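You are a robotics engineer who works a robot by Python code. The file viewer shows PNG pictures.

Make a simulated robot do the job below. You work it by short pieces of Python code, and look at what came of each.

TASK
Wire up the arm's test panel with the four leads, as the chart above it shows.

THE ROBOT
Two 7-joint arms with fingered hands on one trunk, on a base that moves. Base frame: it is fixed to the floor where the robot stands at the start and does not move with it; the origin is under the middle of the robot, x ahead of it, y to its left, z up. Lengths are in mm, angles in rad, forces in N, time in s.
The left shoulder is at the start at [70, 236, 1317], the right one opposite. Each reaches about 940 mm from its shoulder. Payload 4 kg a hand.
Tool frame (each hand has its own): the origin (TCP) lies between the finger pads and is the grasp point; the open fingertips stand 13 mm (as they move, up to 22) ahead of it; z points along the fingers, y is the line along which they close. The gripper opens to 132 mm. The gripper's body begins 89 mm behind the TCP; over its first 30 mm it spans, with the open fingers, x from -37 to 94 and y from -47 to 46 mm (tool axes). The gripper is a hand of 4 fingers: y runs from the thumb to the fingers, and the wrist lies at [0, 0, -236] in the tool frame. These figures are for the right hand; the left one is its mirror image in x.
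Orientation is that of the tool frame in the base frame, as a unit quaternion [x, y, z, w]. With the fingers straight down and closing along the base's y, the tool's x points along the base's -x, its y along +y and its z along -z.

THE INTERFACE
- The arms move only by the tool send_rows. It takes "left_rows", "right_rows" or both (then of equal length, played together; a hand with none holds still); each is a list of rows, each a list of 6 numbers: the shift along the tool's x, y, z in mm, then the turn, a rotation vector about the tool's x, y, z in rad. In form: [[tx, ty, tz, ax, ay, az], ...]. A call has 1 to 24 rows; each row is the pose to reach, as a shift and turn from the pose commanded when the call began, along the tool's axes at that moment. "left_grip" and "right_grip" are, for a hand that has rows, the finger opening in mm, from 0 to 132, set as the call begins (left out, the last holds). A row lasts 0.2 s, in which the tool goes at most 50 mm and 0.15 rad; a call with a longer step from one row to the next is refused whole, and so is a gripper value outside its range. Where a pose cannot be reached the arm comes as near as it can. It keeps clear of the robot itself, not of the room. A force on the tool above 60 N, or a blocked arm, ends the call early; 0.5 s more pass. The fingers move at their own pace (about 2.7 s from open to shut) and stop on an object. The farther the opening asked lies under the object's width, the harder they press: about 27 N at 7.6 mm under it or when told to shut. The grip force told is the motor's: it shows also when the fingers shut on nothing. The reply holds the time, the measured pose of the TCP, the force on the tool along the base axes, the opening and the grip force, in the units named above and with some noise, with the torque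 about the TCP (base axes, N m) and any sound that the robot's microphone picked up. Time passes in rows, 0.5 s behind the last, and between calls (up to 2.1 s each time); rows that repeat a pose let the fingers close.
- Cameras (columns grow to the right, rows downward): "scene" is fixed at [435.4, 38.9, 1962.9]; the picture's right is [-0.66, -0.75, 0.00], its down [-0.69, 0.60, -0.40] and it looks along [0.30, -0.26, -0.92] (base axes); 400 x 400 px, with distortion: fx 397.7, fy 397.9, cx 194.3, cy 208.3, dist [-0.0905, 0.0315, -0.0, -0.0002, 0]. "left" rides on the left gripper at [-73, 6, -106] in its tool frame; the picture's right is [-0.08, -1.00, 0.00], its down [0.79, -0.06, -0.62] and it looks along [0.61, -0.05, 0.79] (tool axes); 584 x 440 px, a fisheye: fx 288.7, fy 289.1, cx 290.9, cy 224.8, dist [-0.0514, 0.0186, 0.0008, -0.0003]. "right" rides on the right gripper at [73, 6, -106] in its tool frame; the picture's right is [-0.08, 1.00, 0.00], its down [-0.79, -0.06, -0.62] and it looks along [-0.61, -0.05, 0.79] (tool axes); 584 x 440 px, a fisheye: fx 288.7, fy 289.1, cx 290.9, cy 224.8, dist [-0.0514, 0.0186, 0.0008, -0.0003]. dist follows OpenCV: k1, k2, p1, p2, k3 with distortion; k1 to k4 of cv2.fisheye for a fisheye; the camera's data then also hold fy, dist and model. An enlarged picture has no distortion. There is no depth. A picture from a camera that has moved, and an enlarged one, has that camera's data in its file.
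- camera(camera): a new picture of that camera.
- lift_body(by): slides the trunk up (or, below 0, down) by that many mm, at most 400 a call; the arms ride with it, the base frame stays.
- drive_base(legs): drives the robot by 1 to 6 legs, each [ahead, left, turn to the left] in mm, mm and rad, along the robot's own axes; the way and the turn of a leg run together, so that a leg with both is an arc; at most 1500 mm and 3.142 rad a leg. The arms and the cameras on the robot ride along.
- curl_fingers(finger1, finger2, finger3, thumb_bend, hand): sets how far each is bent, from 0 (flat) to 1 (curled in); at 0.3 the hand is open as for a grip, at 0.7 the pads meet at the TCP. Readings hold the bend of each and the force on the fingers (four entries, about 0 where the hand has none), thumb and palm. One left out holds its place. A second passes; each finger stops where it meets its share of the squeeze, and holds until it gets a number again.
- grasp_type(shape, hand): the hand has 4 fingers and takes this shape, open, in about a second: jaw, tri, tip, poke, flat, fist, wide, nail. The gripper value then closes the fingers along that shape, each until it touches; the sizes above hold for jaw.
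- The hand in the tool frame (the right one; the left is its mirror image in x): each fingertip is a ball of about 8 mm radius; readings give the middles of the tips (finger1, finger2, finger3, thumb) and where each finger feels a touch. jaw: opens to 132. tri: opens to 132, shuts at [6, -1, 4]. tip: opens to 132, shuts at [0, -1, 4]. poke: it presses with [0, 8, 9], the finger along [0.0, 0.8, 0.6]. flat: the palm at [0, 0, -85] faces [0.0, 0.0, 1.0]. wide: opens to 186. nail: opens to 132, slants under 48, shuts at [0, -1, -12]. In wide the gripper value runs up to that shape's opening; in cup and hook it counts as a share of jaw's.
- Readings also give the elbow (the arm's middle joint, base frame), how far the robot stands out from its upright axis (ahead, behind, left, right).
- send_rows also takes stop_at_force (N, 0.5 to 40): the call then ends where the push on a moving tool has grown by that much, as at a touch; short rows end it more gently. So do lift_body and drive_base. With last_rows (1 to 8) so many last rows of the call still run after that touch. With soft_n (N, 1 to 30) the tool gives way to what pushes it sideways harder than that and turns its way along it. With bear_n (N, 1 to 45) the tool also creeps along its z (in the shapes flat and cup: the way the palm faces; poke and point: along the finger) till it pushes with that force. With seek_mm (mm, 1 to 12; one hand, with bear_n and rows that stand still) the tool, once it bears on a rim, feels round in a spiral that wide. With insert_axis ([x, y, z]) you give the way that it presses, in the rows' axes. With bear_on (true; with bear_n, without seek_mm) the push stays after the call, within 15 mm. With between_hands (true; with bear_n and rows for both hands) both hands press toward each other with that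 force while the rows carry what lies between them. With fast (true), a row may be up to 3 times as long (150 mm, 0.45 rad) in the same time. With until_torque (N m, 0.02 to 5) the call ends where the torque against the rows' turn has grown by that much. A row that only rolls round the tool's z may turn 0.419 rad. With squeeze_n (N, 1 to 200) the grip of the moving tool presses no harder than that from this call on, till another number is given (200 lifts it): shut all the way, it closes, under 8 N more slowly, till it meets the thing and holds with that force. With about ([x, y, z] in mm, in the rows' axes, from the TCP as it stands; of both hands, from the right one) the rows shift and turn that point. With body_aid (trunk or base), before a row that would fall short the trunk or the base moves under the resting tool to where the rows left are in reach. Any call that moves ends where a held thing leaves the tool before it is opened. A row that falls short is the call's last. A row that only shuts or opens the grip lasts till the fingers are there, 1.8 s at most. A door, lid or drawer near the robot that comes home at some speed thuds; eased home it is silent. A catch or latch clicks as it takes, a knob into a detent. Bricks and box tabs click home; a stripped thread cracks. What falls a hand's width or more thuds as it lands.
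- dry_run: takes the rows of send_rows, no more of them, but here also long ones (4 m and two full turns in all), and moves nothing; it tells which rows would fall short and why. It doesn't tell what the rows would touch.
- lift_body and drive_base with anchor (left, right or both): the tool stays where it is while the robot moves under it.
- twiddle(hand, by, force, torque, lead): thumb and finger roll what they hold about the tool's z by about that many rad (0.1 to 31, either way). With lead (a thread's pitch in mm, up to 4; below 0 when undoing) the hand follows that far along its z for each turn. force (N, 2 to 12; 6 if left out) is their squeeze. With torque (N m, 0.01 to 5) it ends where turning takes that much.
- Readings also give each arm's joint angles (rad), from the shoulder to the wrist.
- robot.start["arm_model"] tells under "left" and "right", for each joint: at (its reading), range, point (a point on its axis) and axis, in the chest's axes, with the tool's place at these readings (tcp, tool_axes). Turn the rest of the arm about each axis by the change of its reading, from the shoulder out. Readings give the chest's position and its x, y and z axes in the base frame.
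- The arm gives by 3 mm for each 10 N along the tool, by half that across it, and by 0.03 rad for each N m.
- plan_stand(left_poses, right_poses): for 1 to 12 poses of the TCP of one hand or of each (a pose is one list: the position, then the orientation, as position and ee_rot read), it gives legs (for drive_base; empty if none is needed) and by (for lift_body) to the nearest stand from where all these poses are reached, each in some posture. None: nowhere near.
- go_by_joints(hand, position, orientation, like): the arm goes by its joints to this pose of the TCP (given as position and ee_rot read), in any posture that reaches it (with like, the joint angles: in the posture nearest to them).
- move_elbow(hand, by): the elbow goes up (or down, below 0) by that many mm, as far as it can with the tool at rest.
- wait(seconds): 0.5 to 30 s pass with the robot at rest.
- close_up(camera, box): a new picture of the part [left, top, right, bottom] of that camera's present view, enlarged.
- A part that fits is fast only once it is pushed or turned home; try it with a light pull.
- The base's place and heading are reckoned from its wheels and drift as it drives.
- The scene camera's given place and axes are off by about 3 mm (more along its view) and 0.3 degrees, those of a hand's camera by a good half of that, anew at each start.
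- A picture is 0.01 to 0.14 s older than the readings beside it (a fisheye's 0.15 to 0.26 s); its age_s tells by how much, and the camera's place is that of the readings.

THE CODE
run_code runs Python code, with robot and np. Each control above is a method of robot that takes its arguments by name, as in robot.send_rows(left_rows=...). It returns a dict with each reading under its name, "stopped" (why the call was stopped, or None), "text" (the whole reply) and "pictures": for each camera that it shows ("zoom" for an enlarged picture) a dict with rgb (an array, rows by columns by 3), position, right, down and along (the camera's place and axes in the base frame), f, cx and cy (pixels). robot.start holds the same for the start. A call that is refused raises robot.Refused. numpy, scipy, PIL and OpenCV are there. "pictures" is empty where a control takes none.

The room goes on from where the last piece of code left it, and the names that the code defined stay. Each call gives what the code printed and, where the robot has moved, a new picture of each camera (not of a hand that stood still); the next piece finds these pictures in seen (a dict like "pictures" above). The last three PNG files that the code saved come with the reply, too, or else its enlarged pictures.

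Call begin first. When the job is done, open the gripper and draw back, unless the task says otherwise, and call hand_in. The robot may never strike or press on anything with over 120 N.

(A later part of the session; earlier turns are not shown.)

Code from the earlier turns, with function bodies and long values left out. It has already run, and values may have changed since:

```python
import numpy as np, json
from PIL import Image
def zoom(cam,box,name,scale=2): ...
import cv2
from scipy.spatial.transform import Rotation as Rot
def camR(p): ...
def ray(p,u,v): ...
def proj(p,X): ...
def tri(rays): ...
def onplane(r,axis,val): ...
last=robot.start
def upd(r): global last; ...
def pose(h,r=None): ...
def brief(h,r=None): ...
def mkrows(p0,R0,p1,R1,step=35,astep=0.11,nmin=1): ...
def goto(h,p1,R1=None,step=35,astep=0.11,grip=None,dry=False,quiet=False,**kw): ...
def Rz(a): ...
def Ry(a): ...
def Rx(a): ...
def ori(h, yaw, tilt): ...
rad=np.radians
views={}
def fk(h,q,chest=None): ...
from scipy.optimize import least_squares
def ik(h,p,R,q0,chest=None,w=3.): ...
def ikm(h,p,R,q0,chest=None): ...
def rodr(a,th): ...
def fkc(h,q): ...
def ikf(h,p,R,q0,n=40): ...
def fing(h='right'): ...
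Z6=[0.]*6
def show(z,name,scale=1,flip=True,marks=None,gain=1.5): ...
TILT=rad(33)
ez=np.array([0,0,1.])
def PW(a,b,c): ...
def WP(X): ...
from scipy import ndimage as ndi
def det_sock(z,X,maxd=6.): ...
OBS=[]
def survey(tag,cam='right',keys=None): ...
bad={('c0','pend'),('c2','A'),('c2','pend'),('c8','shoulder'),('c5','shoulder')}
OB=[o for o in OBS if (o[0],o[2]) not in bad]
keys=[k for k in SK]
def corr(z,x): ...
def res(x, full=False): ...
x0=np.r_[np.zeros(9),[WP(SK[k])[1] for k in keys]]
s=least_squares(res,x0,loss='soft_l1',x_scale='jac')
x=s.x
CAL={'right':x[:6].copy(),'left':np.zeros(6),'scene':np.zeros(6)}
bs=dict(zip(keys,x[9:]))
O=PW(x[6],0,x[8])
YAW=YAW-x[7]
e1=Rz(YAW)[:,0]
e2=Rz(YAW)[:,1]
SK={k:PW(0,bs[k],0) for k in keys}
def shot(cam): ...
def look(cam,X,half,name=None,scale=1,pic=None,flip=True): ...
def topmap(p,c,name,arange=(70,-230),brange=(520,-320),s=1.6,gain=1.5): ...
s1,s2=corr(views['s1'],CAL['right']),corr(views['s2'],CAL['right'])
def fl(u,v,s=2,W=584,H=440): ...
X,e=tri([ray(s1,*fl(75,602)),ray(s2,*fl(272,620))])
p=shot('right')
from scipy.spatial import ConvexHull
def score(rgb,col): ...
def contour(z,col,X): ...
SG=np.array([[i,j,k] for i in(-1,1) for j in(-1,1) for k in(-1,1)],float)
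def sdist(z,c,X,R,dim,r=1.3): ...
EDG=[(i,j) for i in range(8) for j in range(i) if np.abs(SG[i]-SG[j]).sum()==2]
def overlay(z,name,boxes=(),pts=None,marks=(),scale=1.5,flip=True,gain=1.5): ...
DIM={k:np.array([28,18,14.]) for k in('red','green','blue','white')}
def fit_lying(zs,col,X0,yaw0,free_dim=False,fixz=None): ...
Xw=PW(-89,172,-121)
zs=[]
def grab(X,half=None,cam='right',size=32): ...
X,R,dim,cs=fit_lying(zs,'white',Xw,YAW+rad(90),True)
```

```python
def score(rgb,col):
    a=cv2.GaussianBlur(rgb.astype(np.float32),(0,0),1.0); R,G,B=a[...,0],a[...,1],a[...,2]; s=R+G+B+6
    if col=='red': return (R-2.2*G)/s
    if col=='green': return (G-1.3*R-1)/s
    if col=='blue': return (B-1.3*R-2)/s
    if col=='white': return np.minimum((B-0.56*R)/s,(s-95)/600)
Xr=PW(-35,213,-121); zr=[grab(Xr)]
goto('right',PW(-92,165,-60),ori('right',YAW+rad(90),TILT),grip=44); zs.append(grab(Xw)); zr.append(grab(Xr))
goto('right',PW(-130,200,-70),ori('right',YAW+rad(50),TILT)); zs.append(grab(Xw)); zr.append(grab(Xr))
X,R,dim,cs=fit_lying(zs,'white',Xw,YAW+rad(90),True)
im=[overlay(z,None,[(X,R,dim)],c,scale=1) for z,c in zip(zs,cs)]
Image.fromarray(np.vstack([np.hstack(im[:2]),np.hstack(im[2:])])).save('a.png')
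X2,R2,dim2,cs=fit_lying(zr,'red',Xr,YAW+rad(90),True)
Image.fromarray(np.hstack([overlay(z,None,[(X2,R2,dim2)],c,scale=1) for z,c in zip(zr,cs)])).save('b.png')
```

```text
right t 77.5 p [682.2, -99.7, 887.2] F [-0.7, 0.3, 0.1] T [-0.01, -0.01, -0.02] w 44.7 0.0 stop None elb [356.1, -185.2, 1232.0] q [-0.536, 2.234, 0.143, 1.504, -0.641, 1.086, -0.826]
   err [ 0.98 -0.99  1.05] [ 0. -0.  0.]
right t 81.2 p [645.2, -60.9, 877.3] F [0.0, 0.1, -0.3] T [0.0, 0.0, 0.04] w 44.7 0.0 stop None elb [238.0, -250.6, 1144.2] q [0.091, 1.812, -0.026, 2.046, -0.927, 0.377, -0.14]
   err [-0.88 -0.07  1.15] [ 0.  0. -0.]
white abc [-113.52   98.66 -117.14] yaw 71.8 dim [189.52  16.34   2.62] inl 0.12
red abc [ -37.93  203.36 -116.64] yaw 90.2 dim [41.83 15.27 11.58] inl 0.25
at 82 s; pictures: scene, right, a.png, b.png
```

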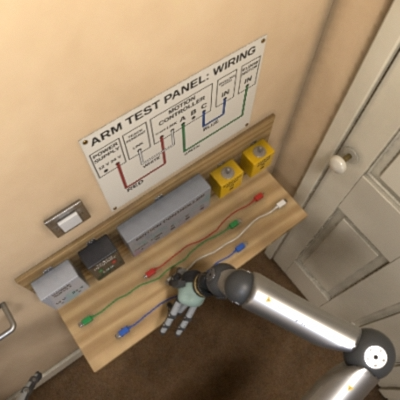

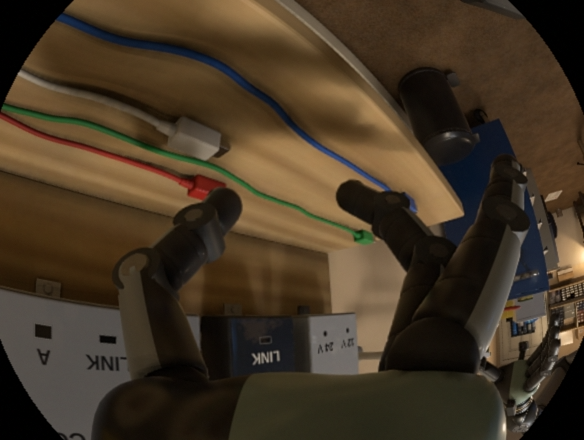

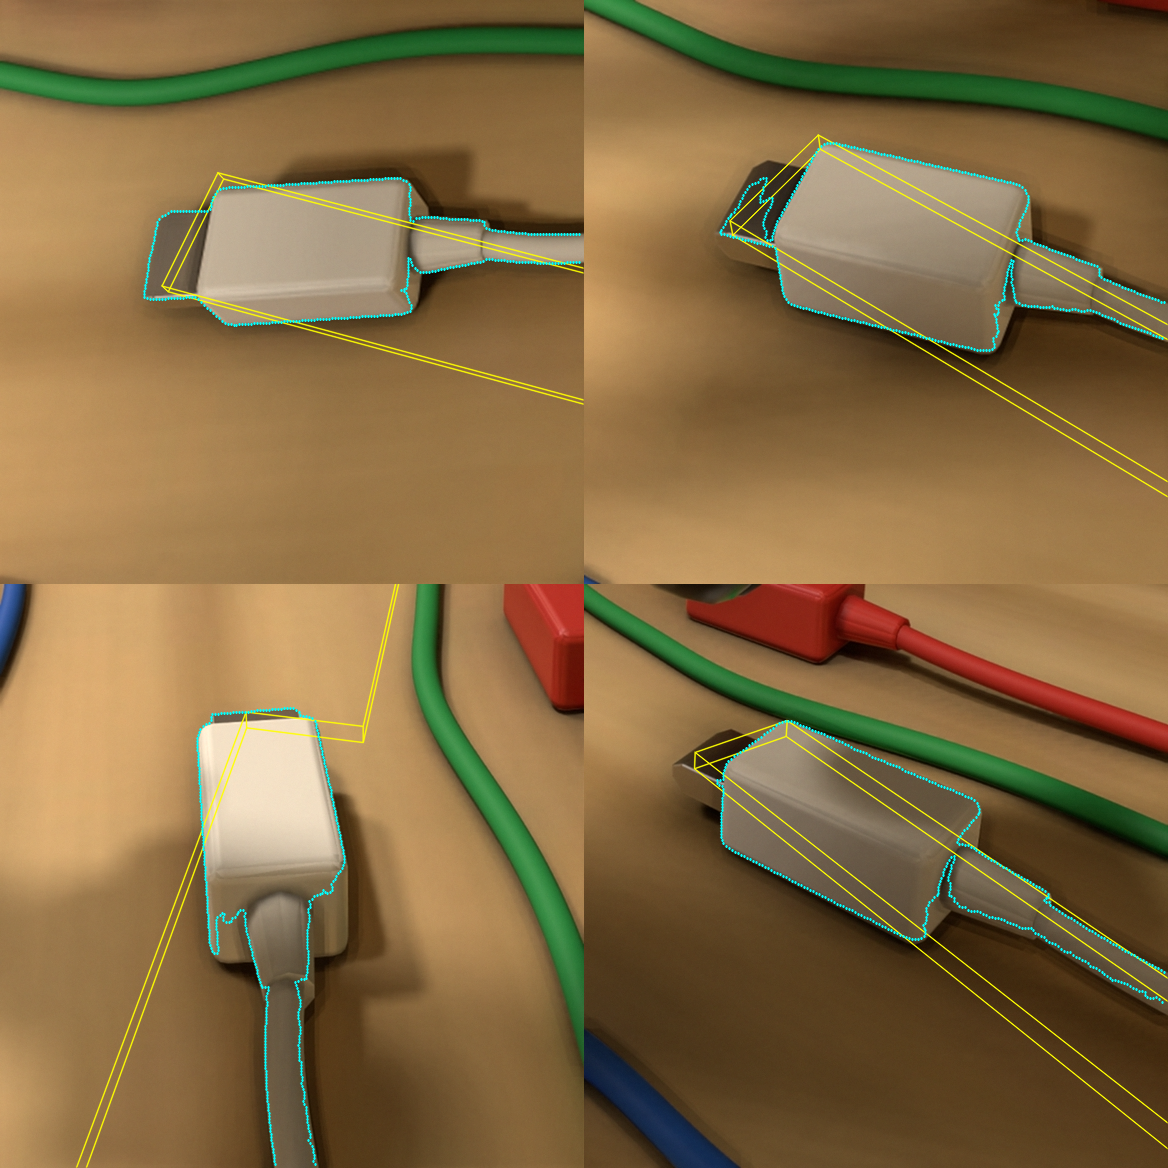

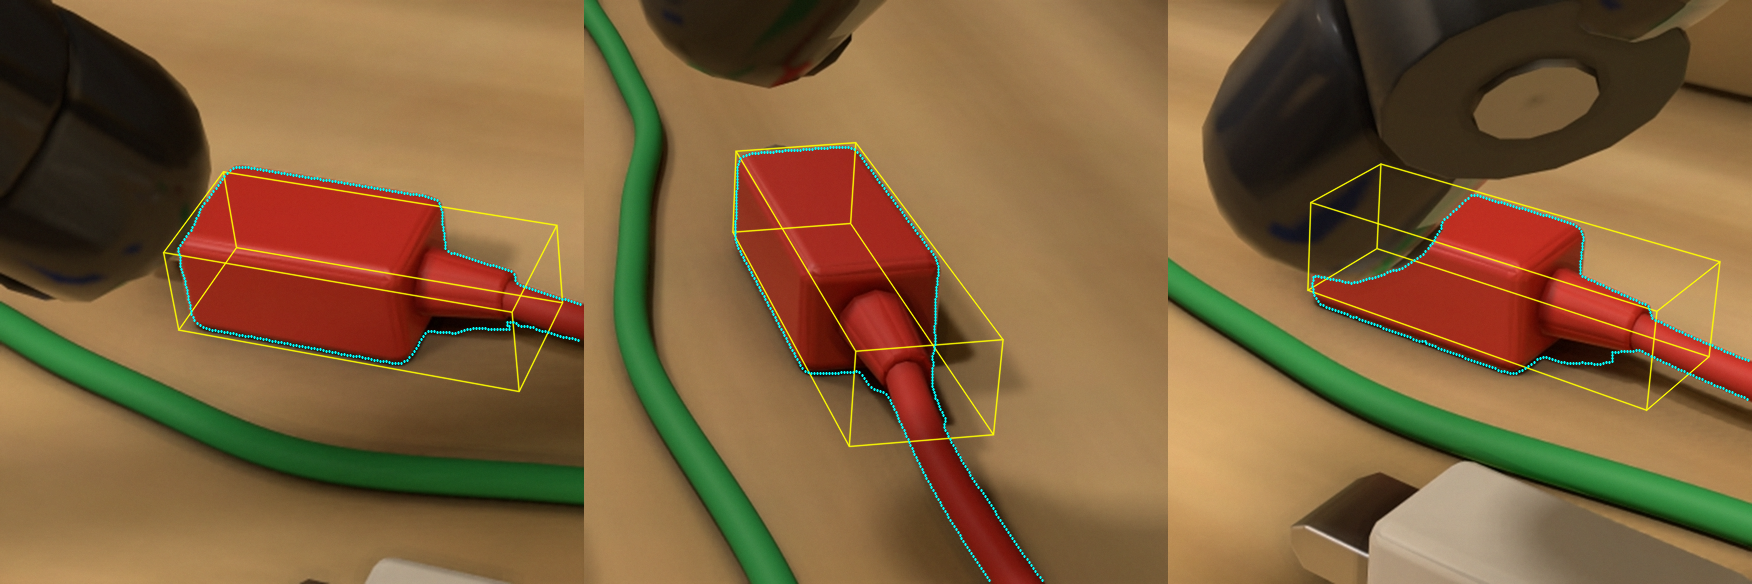

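```python
def contour(z,col,X,rop=4.6):
    m=(score(z['rgb'],col)>0).astype(np.uint8)
    m=cv2.morphologyEx(m,cv2.MORPH_OPEN,np.ones((5,5),np.uint8))
    ppm=z['f']/((X-z['position'])@z['along']); uv=proj(z,X)
    m=ndi.binary_fill_holes(m).astype(np.uint8)
    core=ndi.distance_transform_edt(m)>rop*ppm
    lab,n=ndi.label(core)
    i=min(range(1,n+1),key=lambda i:np.min(np.linalg.norm(np.argwhere(lab==i)[:,::-1]-uv,axis=1)))
    dd=ndi.distance_transform_edt(lab!=i)
    cs,_=cv2.findContours(m,cv2.RETR_EXTERNAL,cv2.CHAIN_APPROX_NONE)
    c=np.vstack([k[:,0] for k in cs]); c=c[dd[c[:,1],c[:,0]]<(rop+1.3)*ppm].astype(float)
    H,W=m.shape; c=c[(c[:,0]>2)&(c[:,1]>2)&(c[:,0]<W-3)&(c[:,1]<H-3)]
    return c[::3]
def fit_lying(zs,col,X0,yaw0,free_dim=False,fixz=None):
    cs=[contour(z,col,X0) for z in zs]; n=len(zs)
    def unp(x):
        X=x[:3].copy()
        if fixz is not None: X[2]=fixz
        return X,Rz(x[3]),(x[4:7] if fd else DIM[col])
    def f(x):
        X,R,dim=unp(x); o=x[7:].reshape(n,2)
        return np.concatenate([sdist(z,c,X+o[i,0]*z['right']+o[i,1]*z['down'],R,dim) for i,(z,c) in enumerate(zip(zs,cs))]+[np.repeat(x[7:],25)*0.1])
    x=np.r_[X0,yaw0,DIM[col],np.zeros(2*n)]
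    for fs,fd in ((1.5,False),(0.6,free_dim),(0.3,free_dim)): x=least_squares(f,x,loss='cauchy' if fs>1 else 'arctan',f_scale=fs,x_scale=[1,1,1,.05]+[1]*(3+2*n),max_nfev=60).x
    X,R,dim=unp(x); rr=f(x)
    print(col,'abc',WP(X),'yaw',round(np.degrees(x[3]-YAW),1),'dim',dim,'inl',np.mean(abs(rr)<.3).round(2),'off',x[7:])
    return X,R,dim,cs
DIM['white']=np.array([27,18,14.]);DIM['red']=np.array([26,16,14.])
X,R,dim,cs=fit_lying(zs,'white',PW(-90,171,-119),YAW+rad(90),True)
im=[overlay(z,None,[(X,R,dim)],c,scale=1) for z,c in zip(zs,cs)]
Image.fromarray(np.vstack([np.hstack(im[:2]),np.hstack(im[2:])])).save('a.png')
X2,R2,dim2,cs=fit_lying(zr,'red',PW(-37,212,-119),YAW+rad(90),True)
Image.fromarray(np.hstack([overlay(z,None,[(X2,R2,dim2)],c,scale=1) for z,c in zip(zr,cs)])).save('b.png')
```

```text
white abc [ -89.27  171.68 -117.15] yaw 89.2 dim [-20.66  15.88  12.95] inl 0.8 off [-0.06  1.16 -1.31  0.24  1.84  0.16 -0.36 -1.09]
red abc [-3289.35 -1011.38 -3592.2 ] yaw -13416.5 dim [-3405.07  5764.61 -2473.93] inl 0.46 off [ 0. -0. -0. -0.  0.  0.]
at 82 s; pictures: a.png, b.png
```

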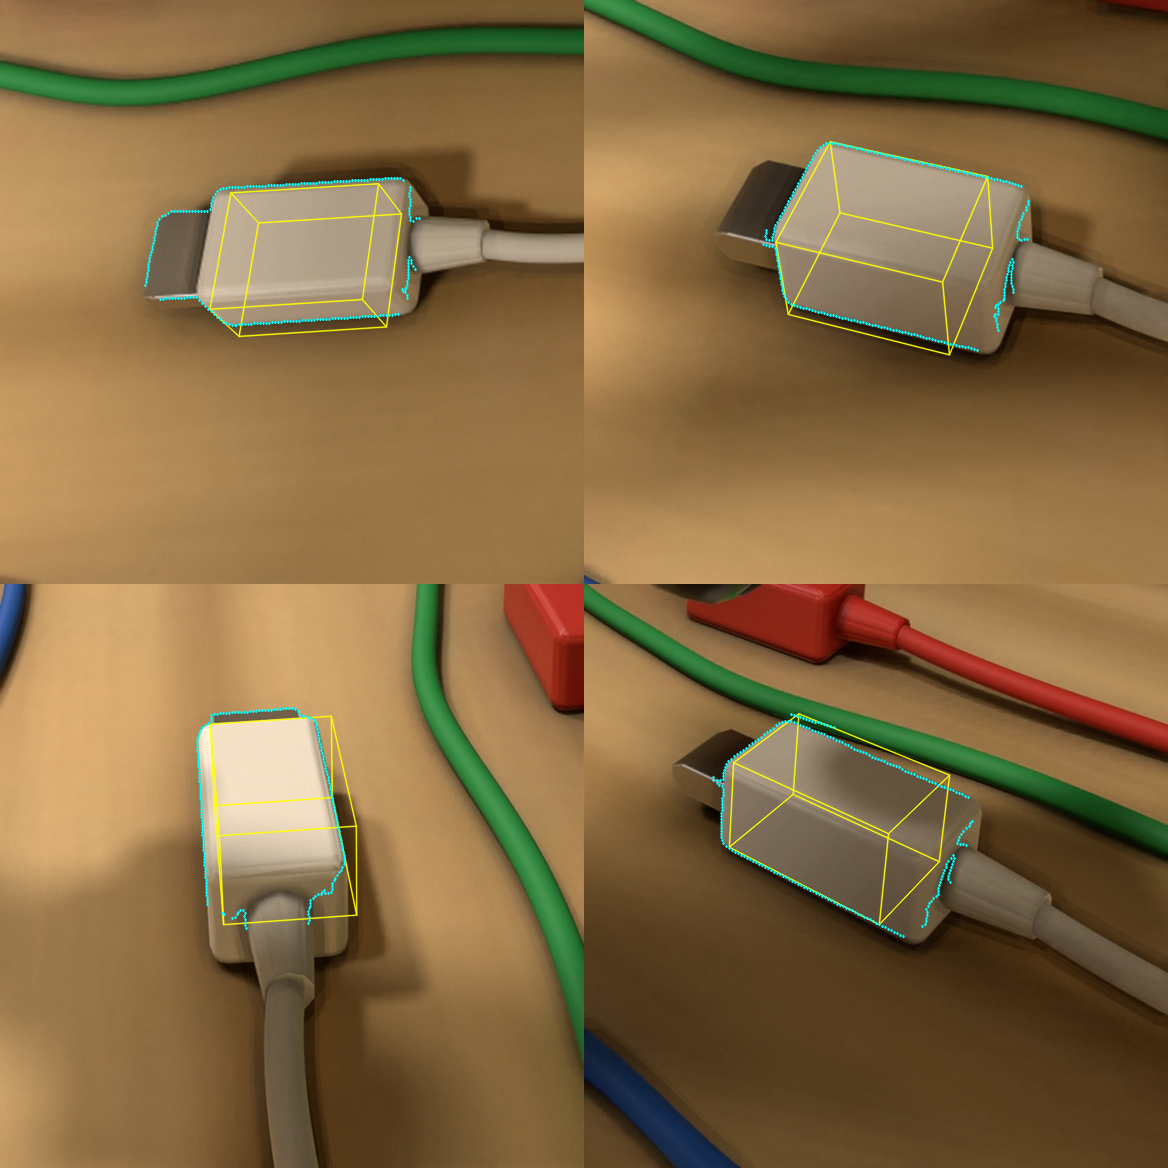

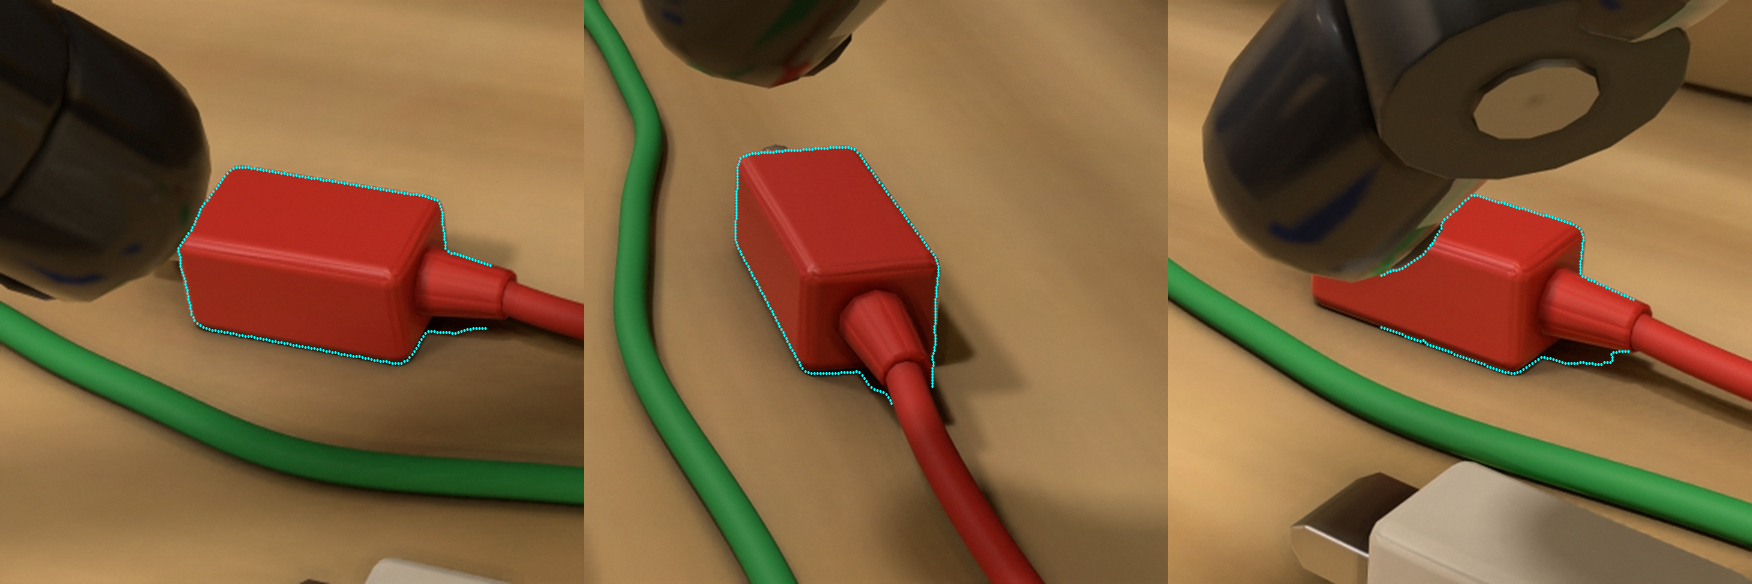

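```python
def fit_lying(zs,col,X0,yaw0,free_dim=False,fixz=None):
    cs=[contour(z,col,X0,5.3) for z in zs]; n=len(zs)
    def unp(x):
        X=X0+x[:3]
        if fixz is not None: X[2]=fixz
        return X,Rz(yaw0+x[3]/15),DIM[col]+(x[4:7] if fd else 0)
    def f(x):
        X,R,dim=unp(x); o=x[7:].reshape(n,2)
        return np.concatenate([sdist(z,c,X+o[i,0]*z['right']+o[i,1]*z['down'],R,dim) for i,(z,c) in enumerate(zip(zs,cs))]+[np.repeat(x[7:],40)*0.1,x[:7]*0.01])
    x=np.zeros(7+2*n); bd=np.r_[15,15,8,10,4,4,4,[3]*(2*n)]
    for fs,fd in ((1.5,False),(0.5,free_dim),(0.2,free_dim)): x=least_squares(f,x,loss='cauchy',f_scale=fs,bounds=(-bd,bd),max_nfev=40).x
    X,R,dim=unp(x); rr=f(x)
    print(col,'abc',WP(X),'yaw',round(np.degrees(yaw0+x[3]/15-YAW),1),'dim',dim,'inl',np.mean(abs(rr[:sum(map(len,cs))])<.3).round(2),'off',x[7:])
    return X,R,dim,cs
X,R,dim,cs=fit_lying(zs,'white',PW(-90,171,-119),YAW+rad(90),True)
im=[overlay(z,None,[(X,R,dim)],c,scale=1) for z,c in zip(zs,cs)]
Image.fromarray(np.vstack([np.hstack(im[:2]),np.hstack(im[2:])])).save('a.png')
X2,R2,dim2,cs=fit_lying(zr,'red',PW(-37,212,-119),YAW+rad(90),True)
Image.fromarray(np.hstack([overlay(z,None,[(X2,R2,dim2)],c,scale=1) for z,c in zip(zr,cs)])).save('b.png')
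```

```text
white abc [ -89.26  171.52 -117.03] yaw 89.2 dim [25.84 15.86 12.96] inl 0.76 off [ 0.1   1.09 -1.15  0.18  1.85  0.16 -0.17 -1.1 ]
red abc [ -37.57  209.87 -117.22] yaw 90.4 dim [27.44 15.12 13.86] inl 0.83 off [-0.15  0.86  0.57 -0.18  1.   -0.34]
at 82 s; pictures: a.png, b.png
```

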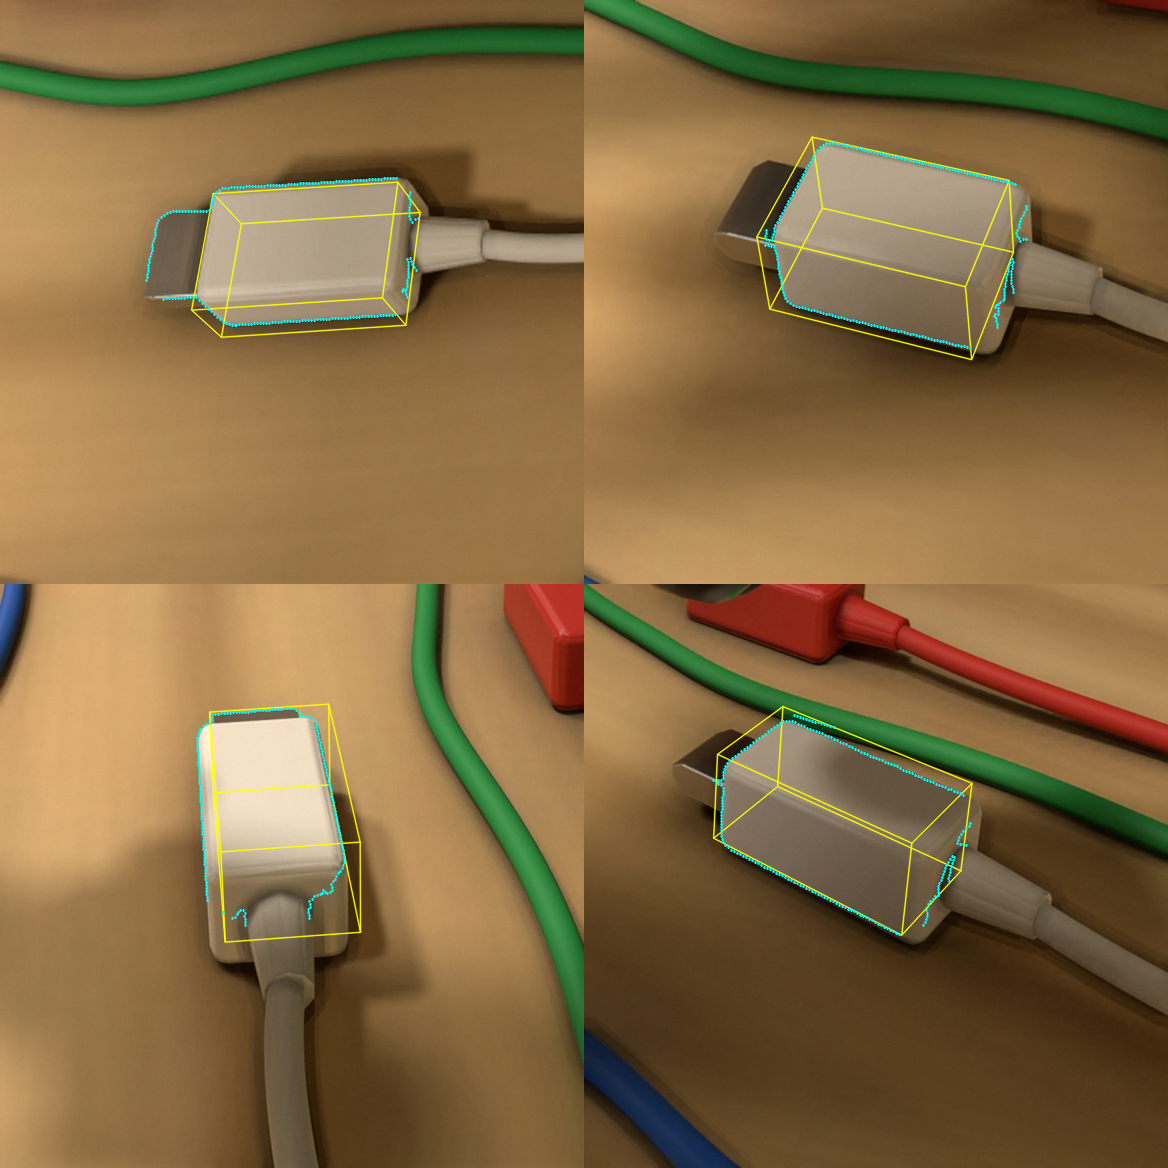

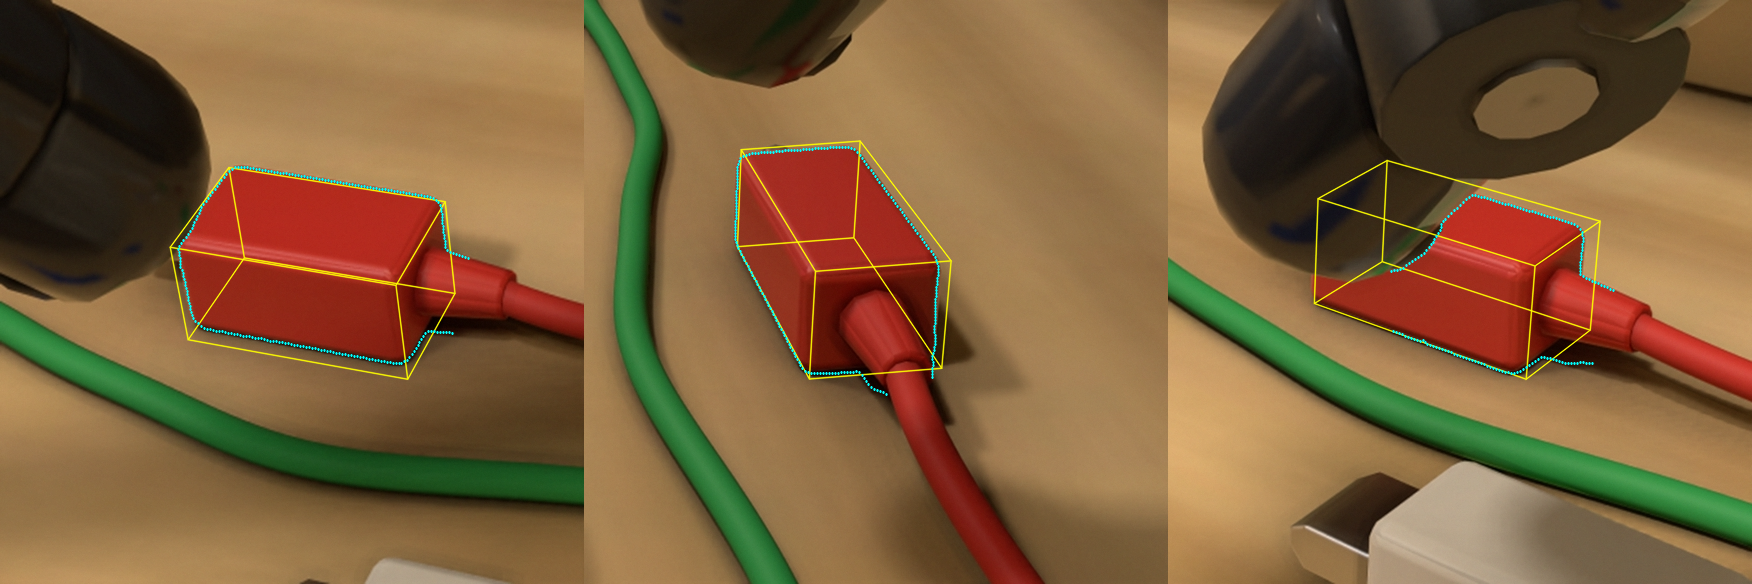

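```python
for k in DIM: DIM[k]=np.array([28,16,14.])
PIN=np.array([0,-0.7,4.5]); H='right'
def settle(s=0.6): return upd(robot.wait(seconds=s))
def pinch(): p,R=pose(H); return p+R@PIN
def go_pinch(X,R,fix=True,**kw):
    r=goto(H,X-R@PIN,R,quiet=True,**kw)
    if fix and not r['stopped']:
        settle(0.5); p,Rr=pose(H)
        if np.linalg.norm(p+Rr@PIN-X)>0.7 or np.linalg.norm(Rot.from_matrix(Rr.T@R).as_rotvec())>0.008: r=goto(H,X-R@PIN,R,quiet=True)
    return r
def rel(d,n,**kw):
    p,R=pose(H); t=R.T@np.array(d,float)
    return upd(robot.send_rows(**{H+'_rows':[list(map(float,np.r_[t*i/n,0,0,0])) for i in range(1,n+1)]},**kw))
def st(tag=''):
    p,R=pose(H); F=np.array(last[H+'_wrist_force'])
    print(tag,'pinch',WP(pinch()),'F',np.array([F@e1,F@e2,F[2]]),'w',last[H+'_gripper_width'],last[H+'_gripper_force'],'stop',last['stopped'],[l for l in last['text'].split('\n') if 'sound' in l or 'heard' in l])
Xp=PW(-90,171,-118); Rg=ori(H,YAW+rad(89.5),TILT); ax=Rz(YAW+rad(89.5))[:,0]
go_pinch(Xp-4*ax+[0,0,40],Rg,grip=30); st()
go_pinch(Xp-4*ax+[0,0,16],Rg); st()
z=grab(Xp); overlay(z,'a.png',[(Xp,Rz(YAW+rad(89.5)),DIM['white'])],marks=[pinch()]); fing()
```

```text
pinch [-90.55 168.04 -76.61] F [-0.66 -0.55  0.1 ] w 29.5 0.1 stop None []
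 pinch [ -89.43  165.51 -101.42] F [-0.45 -0.64  0.4 ] w 29.5 0.0 stop None []
tip bend [0.01, 0.61, 0.02, 0.61] tips [[23.0, 101.8, -10.9], [-0.1, 22.3, 4.7], [-22.6, 101.1, -10.3], [-0.4, -23.9, 4.0]] ff [0.0, 0.1, 0.0, 0.0, 0.0, 0.0] w 29.5 0.1
at 88 s; pictures: scene, right, a.png
```

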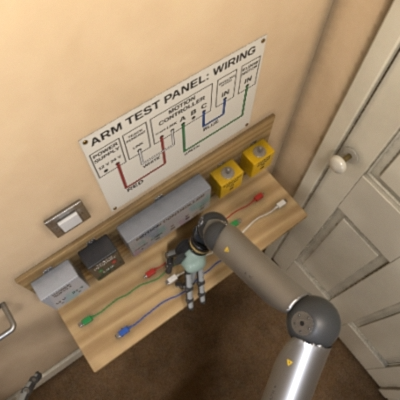

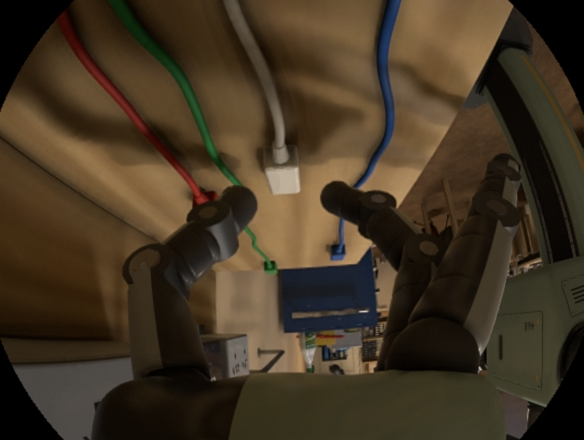

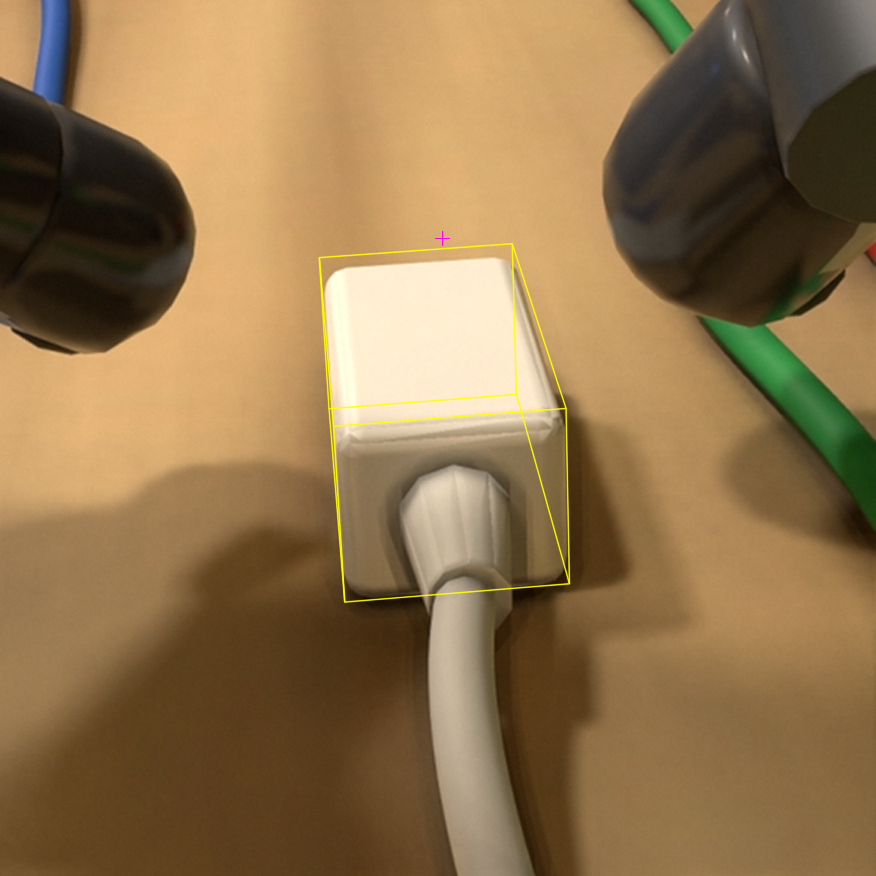

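```python
def uncorr(z,x):
    z=dict(z); R=camR(z)@Rot.from_rotvec(x[3:6]).as_matrix().T; z['position']=np.array(z['position'])-R@x[:3]; z['right'],z['down'],z['along']=R.T; return z
def unf(u,v,s=1.5,N=584): return np.array([(N*s-1-u+.5)/s-.5,(N*s-1-v+.5)/s-.5])
zraw=uncorr(z,CAL['right']); p,R=pose(H)
tipobs=[(p+R@np.array([0,22.4,4.8]),unf(82,243)),(p+R@np.array([0,-23.8,4.0]),unf(715,208))]
for X_,uv in tipobs: print(proj(z,X_),proj(zraw,X_),uv)
OB2=[o for o in OB if o[0]!='c4']
def res2(x,full=False):
    out=[]
    for tag,cam,k,uv,z_ in OB2:
        X=PW(x[6],0,x[8])+x[9+keys.index(k)]*(e2+x[7]*e1); zz=corr(z_,x)
        out.append((proj(zz,X)-uv)*((X-zz['position'])@zz['along'])/z_['f'])
    zz=corr(zraw,x)
    for X,uv in tipobs: out.append((proj(zz,X)-uv)*((X-zz['position'])@zz['along'])/zraw['f'])
    if full: return out
    return np.r_[np.ravel(out)/0.4,x[:3]/1.7,x[3:6]/0.003]
s=least_squares(res2,np.r_[np.zeros(9),[WP(SK[k])[1] for k in keys]],loss='soft_l1',x_scale='jac'); x=s.x
print(x[:3],x[3:6]*1000,x[6],x[7]*1000,x[8],dict(zip(keys,x[9:].round(1))))
print(np.array(res2(x,True)).T)
```

```text
[502.89 409.22] [527.32 414.55] [528.5  421.17]
[ 76.55 441.56] [ 92.47 447.9 ] [106.5 444.5]
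[-0.44  0.13 -2.17] [-1.87  0.29 -0.32] -0.6010713847712584 4.2085671938575295 -0.8060914888672901 {'elbow': np.float64(-222.1), 'shoulder': np.float64(-106.7), 'C': np.float64(-2.3), 'B': np.float64(47.8), 'A': np.float64(97.7), 'LINK': np.float64(148.0), 'POWER': np.float64(197.7), 'pend': np.float64(298.3), '24V': np.float64(393.1), '12V': np.float64(444.5)}
[[-0.47 -0.14 -0.21  0.01  0.77 -0.05 -0.77  0.23  0.05  0.11 -0.12  0.07 -0.38  0.07  0.36 -0.05  0.09  0.38  0.23  0.47  0.04 -0.26 -0.17  0.21 -0.24 -0.27
   0.68  0.07 -0.07 -0.71]
 [-0.33 -0.24  0.02  0.23 -0.29 -0.42  0.51  0.3   0.16  0.16  0.53  1.01  1.26 -0.37 -0.23 -0.1  -0.05 -0.07 -0.06 -0.08 -0.08  0.15  0.69  0.36 -0.79 -0.16
  -1.42  0.13 -0.86  0.13]]
at 88 s; pictures: none, as the robot has not moved
```

```python
old=CAL['right'].copy(); CAL['right']=x[:6].copy(); bs=dict(zip(keys,x[9:]))
O=PW(x[6],0,x[8]); YAW=YAW-x[7]; e1=Rz(YAW)[:,0];e2=Rz(YAW)[:,1]
SK={k:PW(0,bs[k],0) for k in keys}; RI=ori('right',YAW,TILT)
zs2=[corr(uncorr(q,old),CAL['right']) for q in zs+[z]]
X,R,dim,cs=fit_lying(zs2,'white',PW(-91,169,-118),YAW+rad(90))
zr2=[corr(uncorr(q,old),CAL['right']) for q in zr]
fit_lying(zr2,'red',PW(-39,208,-118),YAW+rad(90),True);
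Xp=X; ax=R[:,0]; Rg=R@ori(H,0,TILT)
go_pinch(Xp-4*ax+[0,0,7],Rg); st()
r=rel([0,0,-10],14,stop_at_force=2.0); st('touch'); fing()
z=grab(Xp); st(); overlay(z,'a.png',[(Xp,R,DIM['white'])],marks=[pinch()]);
```

```text
white abc [ -85.64  171.37 -121.13] yaw 89.4 dim [28. 16. 14.] inl 0.67 off [-0.18 -1.49 -3.   -0.05  3.    2.41 -2.13  0.48  1.89  2.01]
red abc [ -36.41  208.11 -116.81] yaw 90.5 dim [27.33 15.04 13.88] inl 0.84 off [-0.77  0.1  -0.05  0.45  0.59 -0.48]
 pinch [ -85.85  166.93 -113.62] F [-0.13 -0.81  0.5 ] w 29.2 0.1 stop None []
touch pinch [ -85.47  166.06 -113.62] F [-1.01  0.12  0.6 ] w 29.7 0.2 stop stopped in row 3 (right hand): the force on the tool changed by as much as was asked; the commanded pose now lies on the row's line, as far along as the tool got []
tip bend [0.01, 0.61, 0.02, 0.61] tips [[23.0, 101.8, -10.9], [-0.1, 22.3, 4.7], [-22.6, 101.1, -10.3], [-0.4, -23.9, 4.0]] ff [0.0, 0.0, 0.1, 0.1, 0.7, 0.1] w 29.7 0.2
 pinch [ -85.47  165.96 -113.72] F [-0.12 -0.91  1.7 ] w 30.7 0.2 stop None []
at 91 s; pictures: scene, right, a.png
```

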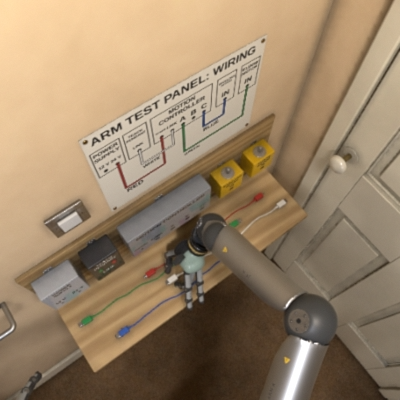

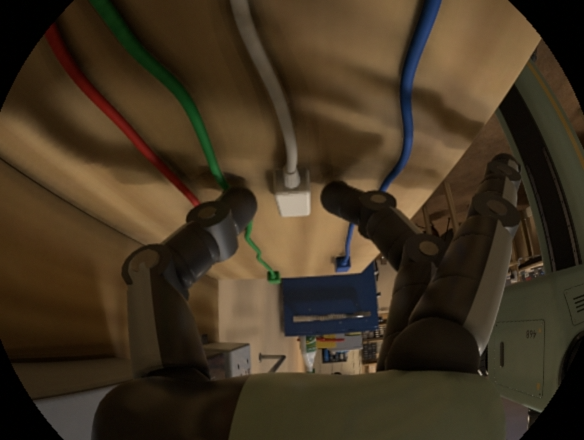

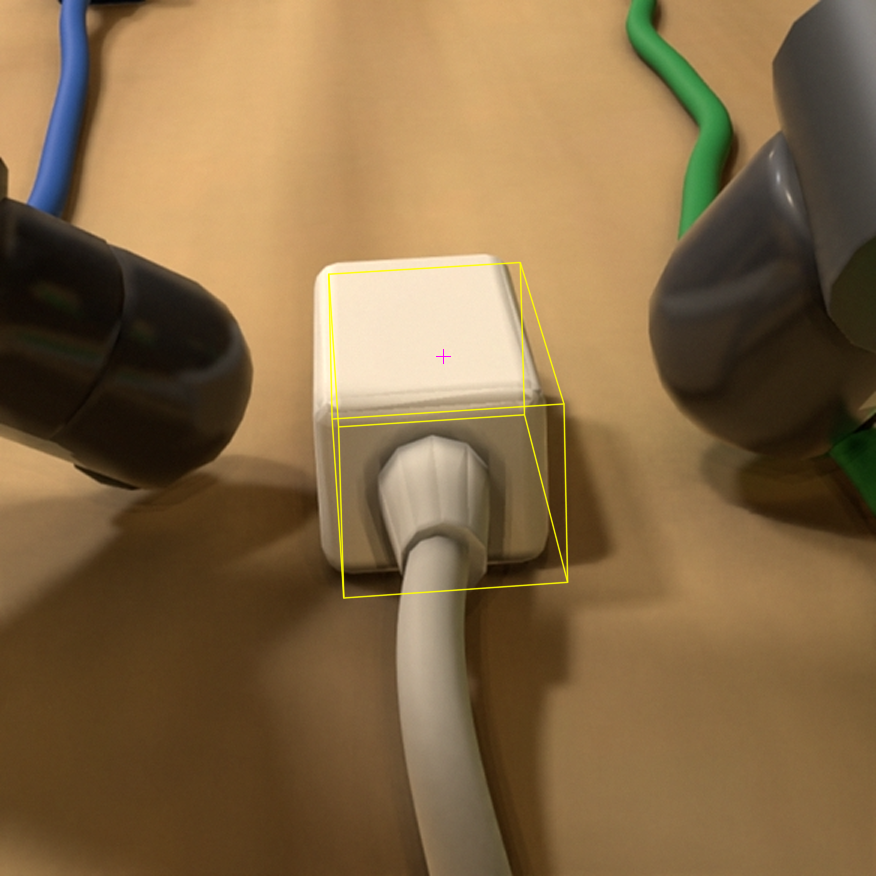

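```python
go_pinch(PW(-87,166,-111),Rg,grip=22); st()
r=rel([0,0,-8],16,stop_at_force=2.5); st('touch'); fing()
z=grab(Xp); st(); overlay(z,'a.png',[(PW(-87,170,-117.3),R,DIM['white'])],marks=[pinch()]);
```

```text
pinch [ -86.68  166.11 -109.94] F [-0.37 -0.33 -0.8 ] w 21.7 0.0 stop None []
touch pinch [ -87.17  164.78 -114.13] F [0.08 0.21 0.3 ] w 21.8 0.1 stop stopped in row 10 (right hand): the force on the tool changed by as much as was asked; the commanded pose now lies on the row's line, as far along as the tool got []
tip bend [0.02, 0.63, 0.01, 0.64] tips [[22.8, 102.4, -12.3], [0.1, 19.1, 4.3], [-23.1, 103.0, -11.8], [0.0, -21.7, 3.3]] ff [0.0, 0.1, 0.0, 0.1, 1.2, 0.0] w 21.8 0.1
 pinch [ -87.48  164.95 -114.54] F [-0.87 -0.37  0.5 ] w 22.8 0.0 stop None []
at 96 s; pictures: scene, right, a.png
```

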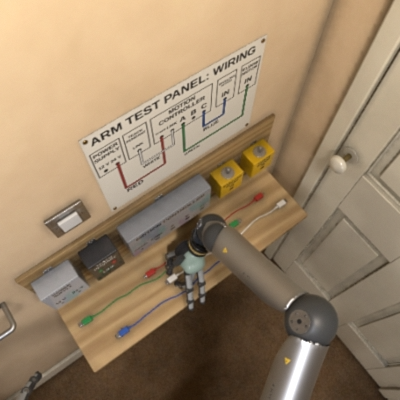

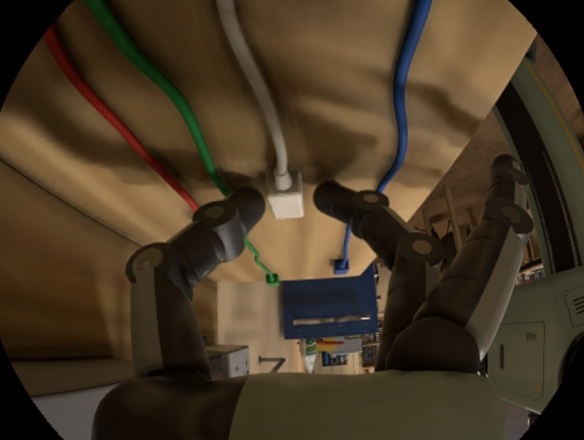

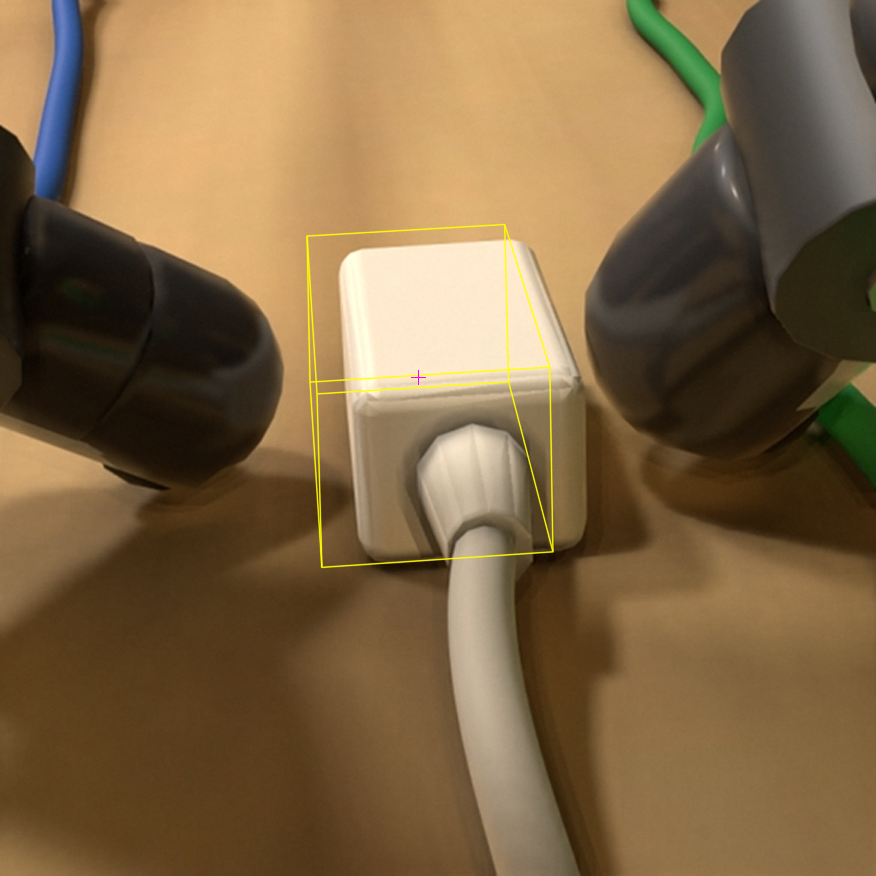

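```python
rel(1.2*e1,2)
r=upd(robot.send_rows(right_rows=[Z6]*2,right_grip=0,squeeze_n=20)); st('closed'); fing()
z0=grab(Xp); st(); fing()
rel([0,0,15],5); z=grab(pinch()); st('lift'); fing()
Image.fromarray(np.hstack([overlay(q,None,scale=1.2) for q in (z0,z)])).save('a.png')
print(last['text'])
```

```text
closed pinch [ -84.69  165.18 -113.24] F [-1.37  0.79 -0.1 ] w 13.6 9.9 stop None []
tip bend [0.13, 0.67, 0.17, 0.66] tips [[23.5, 90.6, -3.4], [-0.4, 14.9, 4.8], [-22.6, 88.6, -2.1], [-0.4, -15.4, 2.7]] ff [1.0, 8.0, 0.0, 0.1, 8.1, 0.0] w 13.6 9.9
 pinch [ -84.9   165.16 -113.04] F [-1.53  0.27  1.5 ] w 13.7 20.0 stop None []
tip bend [0.14, 0.67, 0.26, 0.66] tips [[23.2, 89.7, -1.8], [-0.3, 13.4, 4.6], [-22.2, 79.6, 2.9], [-0.2, -14.3, 3.5]] ff [1.8, 13.8, 0.1, 0.1, 13.8, 0.0] w 13.7 20.0
lift pinch [-86.54 164.43 -99.54] F [ 0.74 -0.44  0.4 ] w 12.8 9.2 stop None []
tip bend [0.25, 0.67, 0.26, 0.66] tips [[23.6, 78.5, 3.7], [0.4, 14.0, 5.0], [-23.6, 78.2, 4.4], [0.0, -15.2, 2.5]] ff [0.1, 7.5, 0.0, 0.1, 7.5, 0.0] w 12.8 9.2
t: 100.5
left_position: [599.2, 301.1, 1000.9]
left_ee_rot: [0.691, -0.635, 0.253, 0.234]
left_wrist_force: [0.6, 0.3, 0.3]
left_mean force: [0.2, -0.07, -0.14]
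left_ft_torque: [-0.01, 0.05, -0.02]
left_gripper_width: 131.9
left_gripper_force: 0.1
left_shape: jaw
left_bend: [0.3, 0.3, 0.3, 0.3]
left_finger forces: [0.0, 0.0, 0.0, 0.0, 0.1, 0.1]
left_fingertips: [[-22.3, 73.8, 4.8], [-0.1, 73.3, 4.7], [23.5, 74.1, 4.1], [-0.2, -76.7, 3.9]]
left_joint angles: [2.138, 0.745, -1.682, 2.103, -0.805, 0.468, 0.23]
left_elbow: [451.2, 770.6, 1205.5]
right_position: [685.8, -101.7, 849.6]
right_ee_rot: [-0.647, 0.709, 0.188, 0.208]
right_wrist_force: [0.7, -0.5, 0.4]
right_mean force: [-0.29, -0.46, -0.17]
right_ft_torque: [-0.02, 0.0, 0.01]
right_gripper_width: 12.8
right_gripper_force: 9.2
right_shape: tip
right_bend: [0.25, 0.67, 0.26, 0.66]
right_finger forces: [0.1, 7.5, 0.0, 0.1, 7.5, 0.0]
right_fingertips: [[23.6, 78.5, 3.7], [0.4, 14.0, 5.0], [-23.6, 78.2, 4.4], [0.0, -15.2, 2.5]]
right_touch: [-, [0.7, 7.8, 5.5], -, [-0.2, -8.7, 3.1]]
right_joint angles: [-0.618, 2.211, 0.168, 1.503, -0.593, 1.019, -0.81]
right_elbow: [368.2, -190.1, 1217.0]
trunk travel left (down, up): [-540.0, 400.0]
robot x, y, heading: [149.3, 324.6, -0.004]
stands out: [599.0, 288.0, 516.0, 614.0]
chest position: [150.5, 319.8, 1060.6]
chest axes: [[1.0, -0.0009, -0.0032], [0.0009, 1.0, 0.001], [0.0032, -0.001, 1.0]]
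at 101 s; pictures: scene, right, a.png
```

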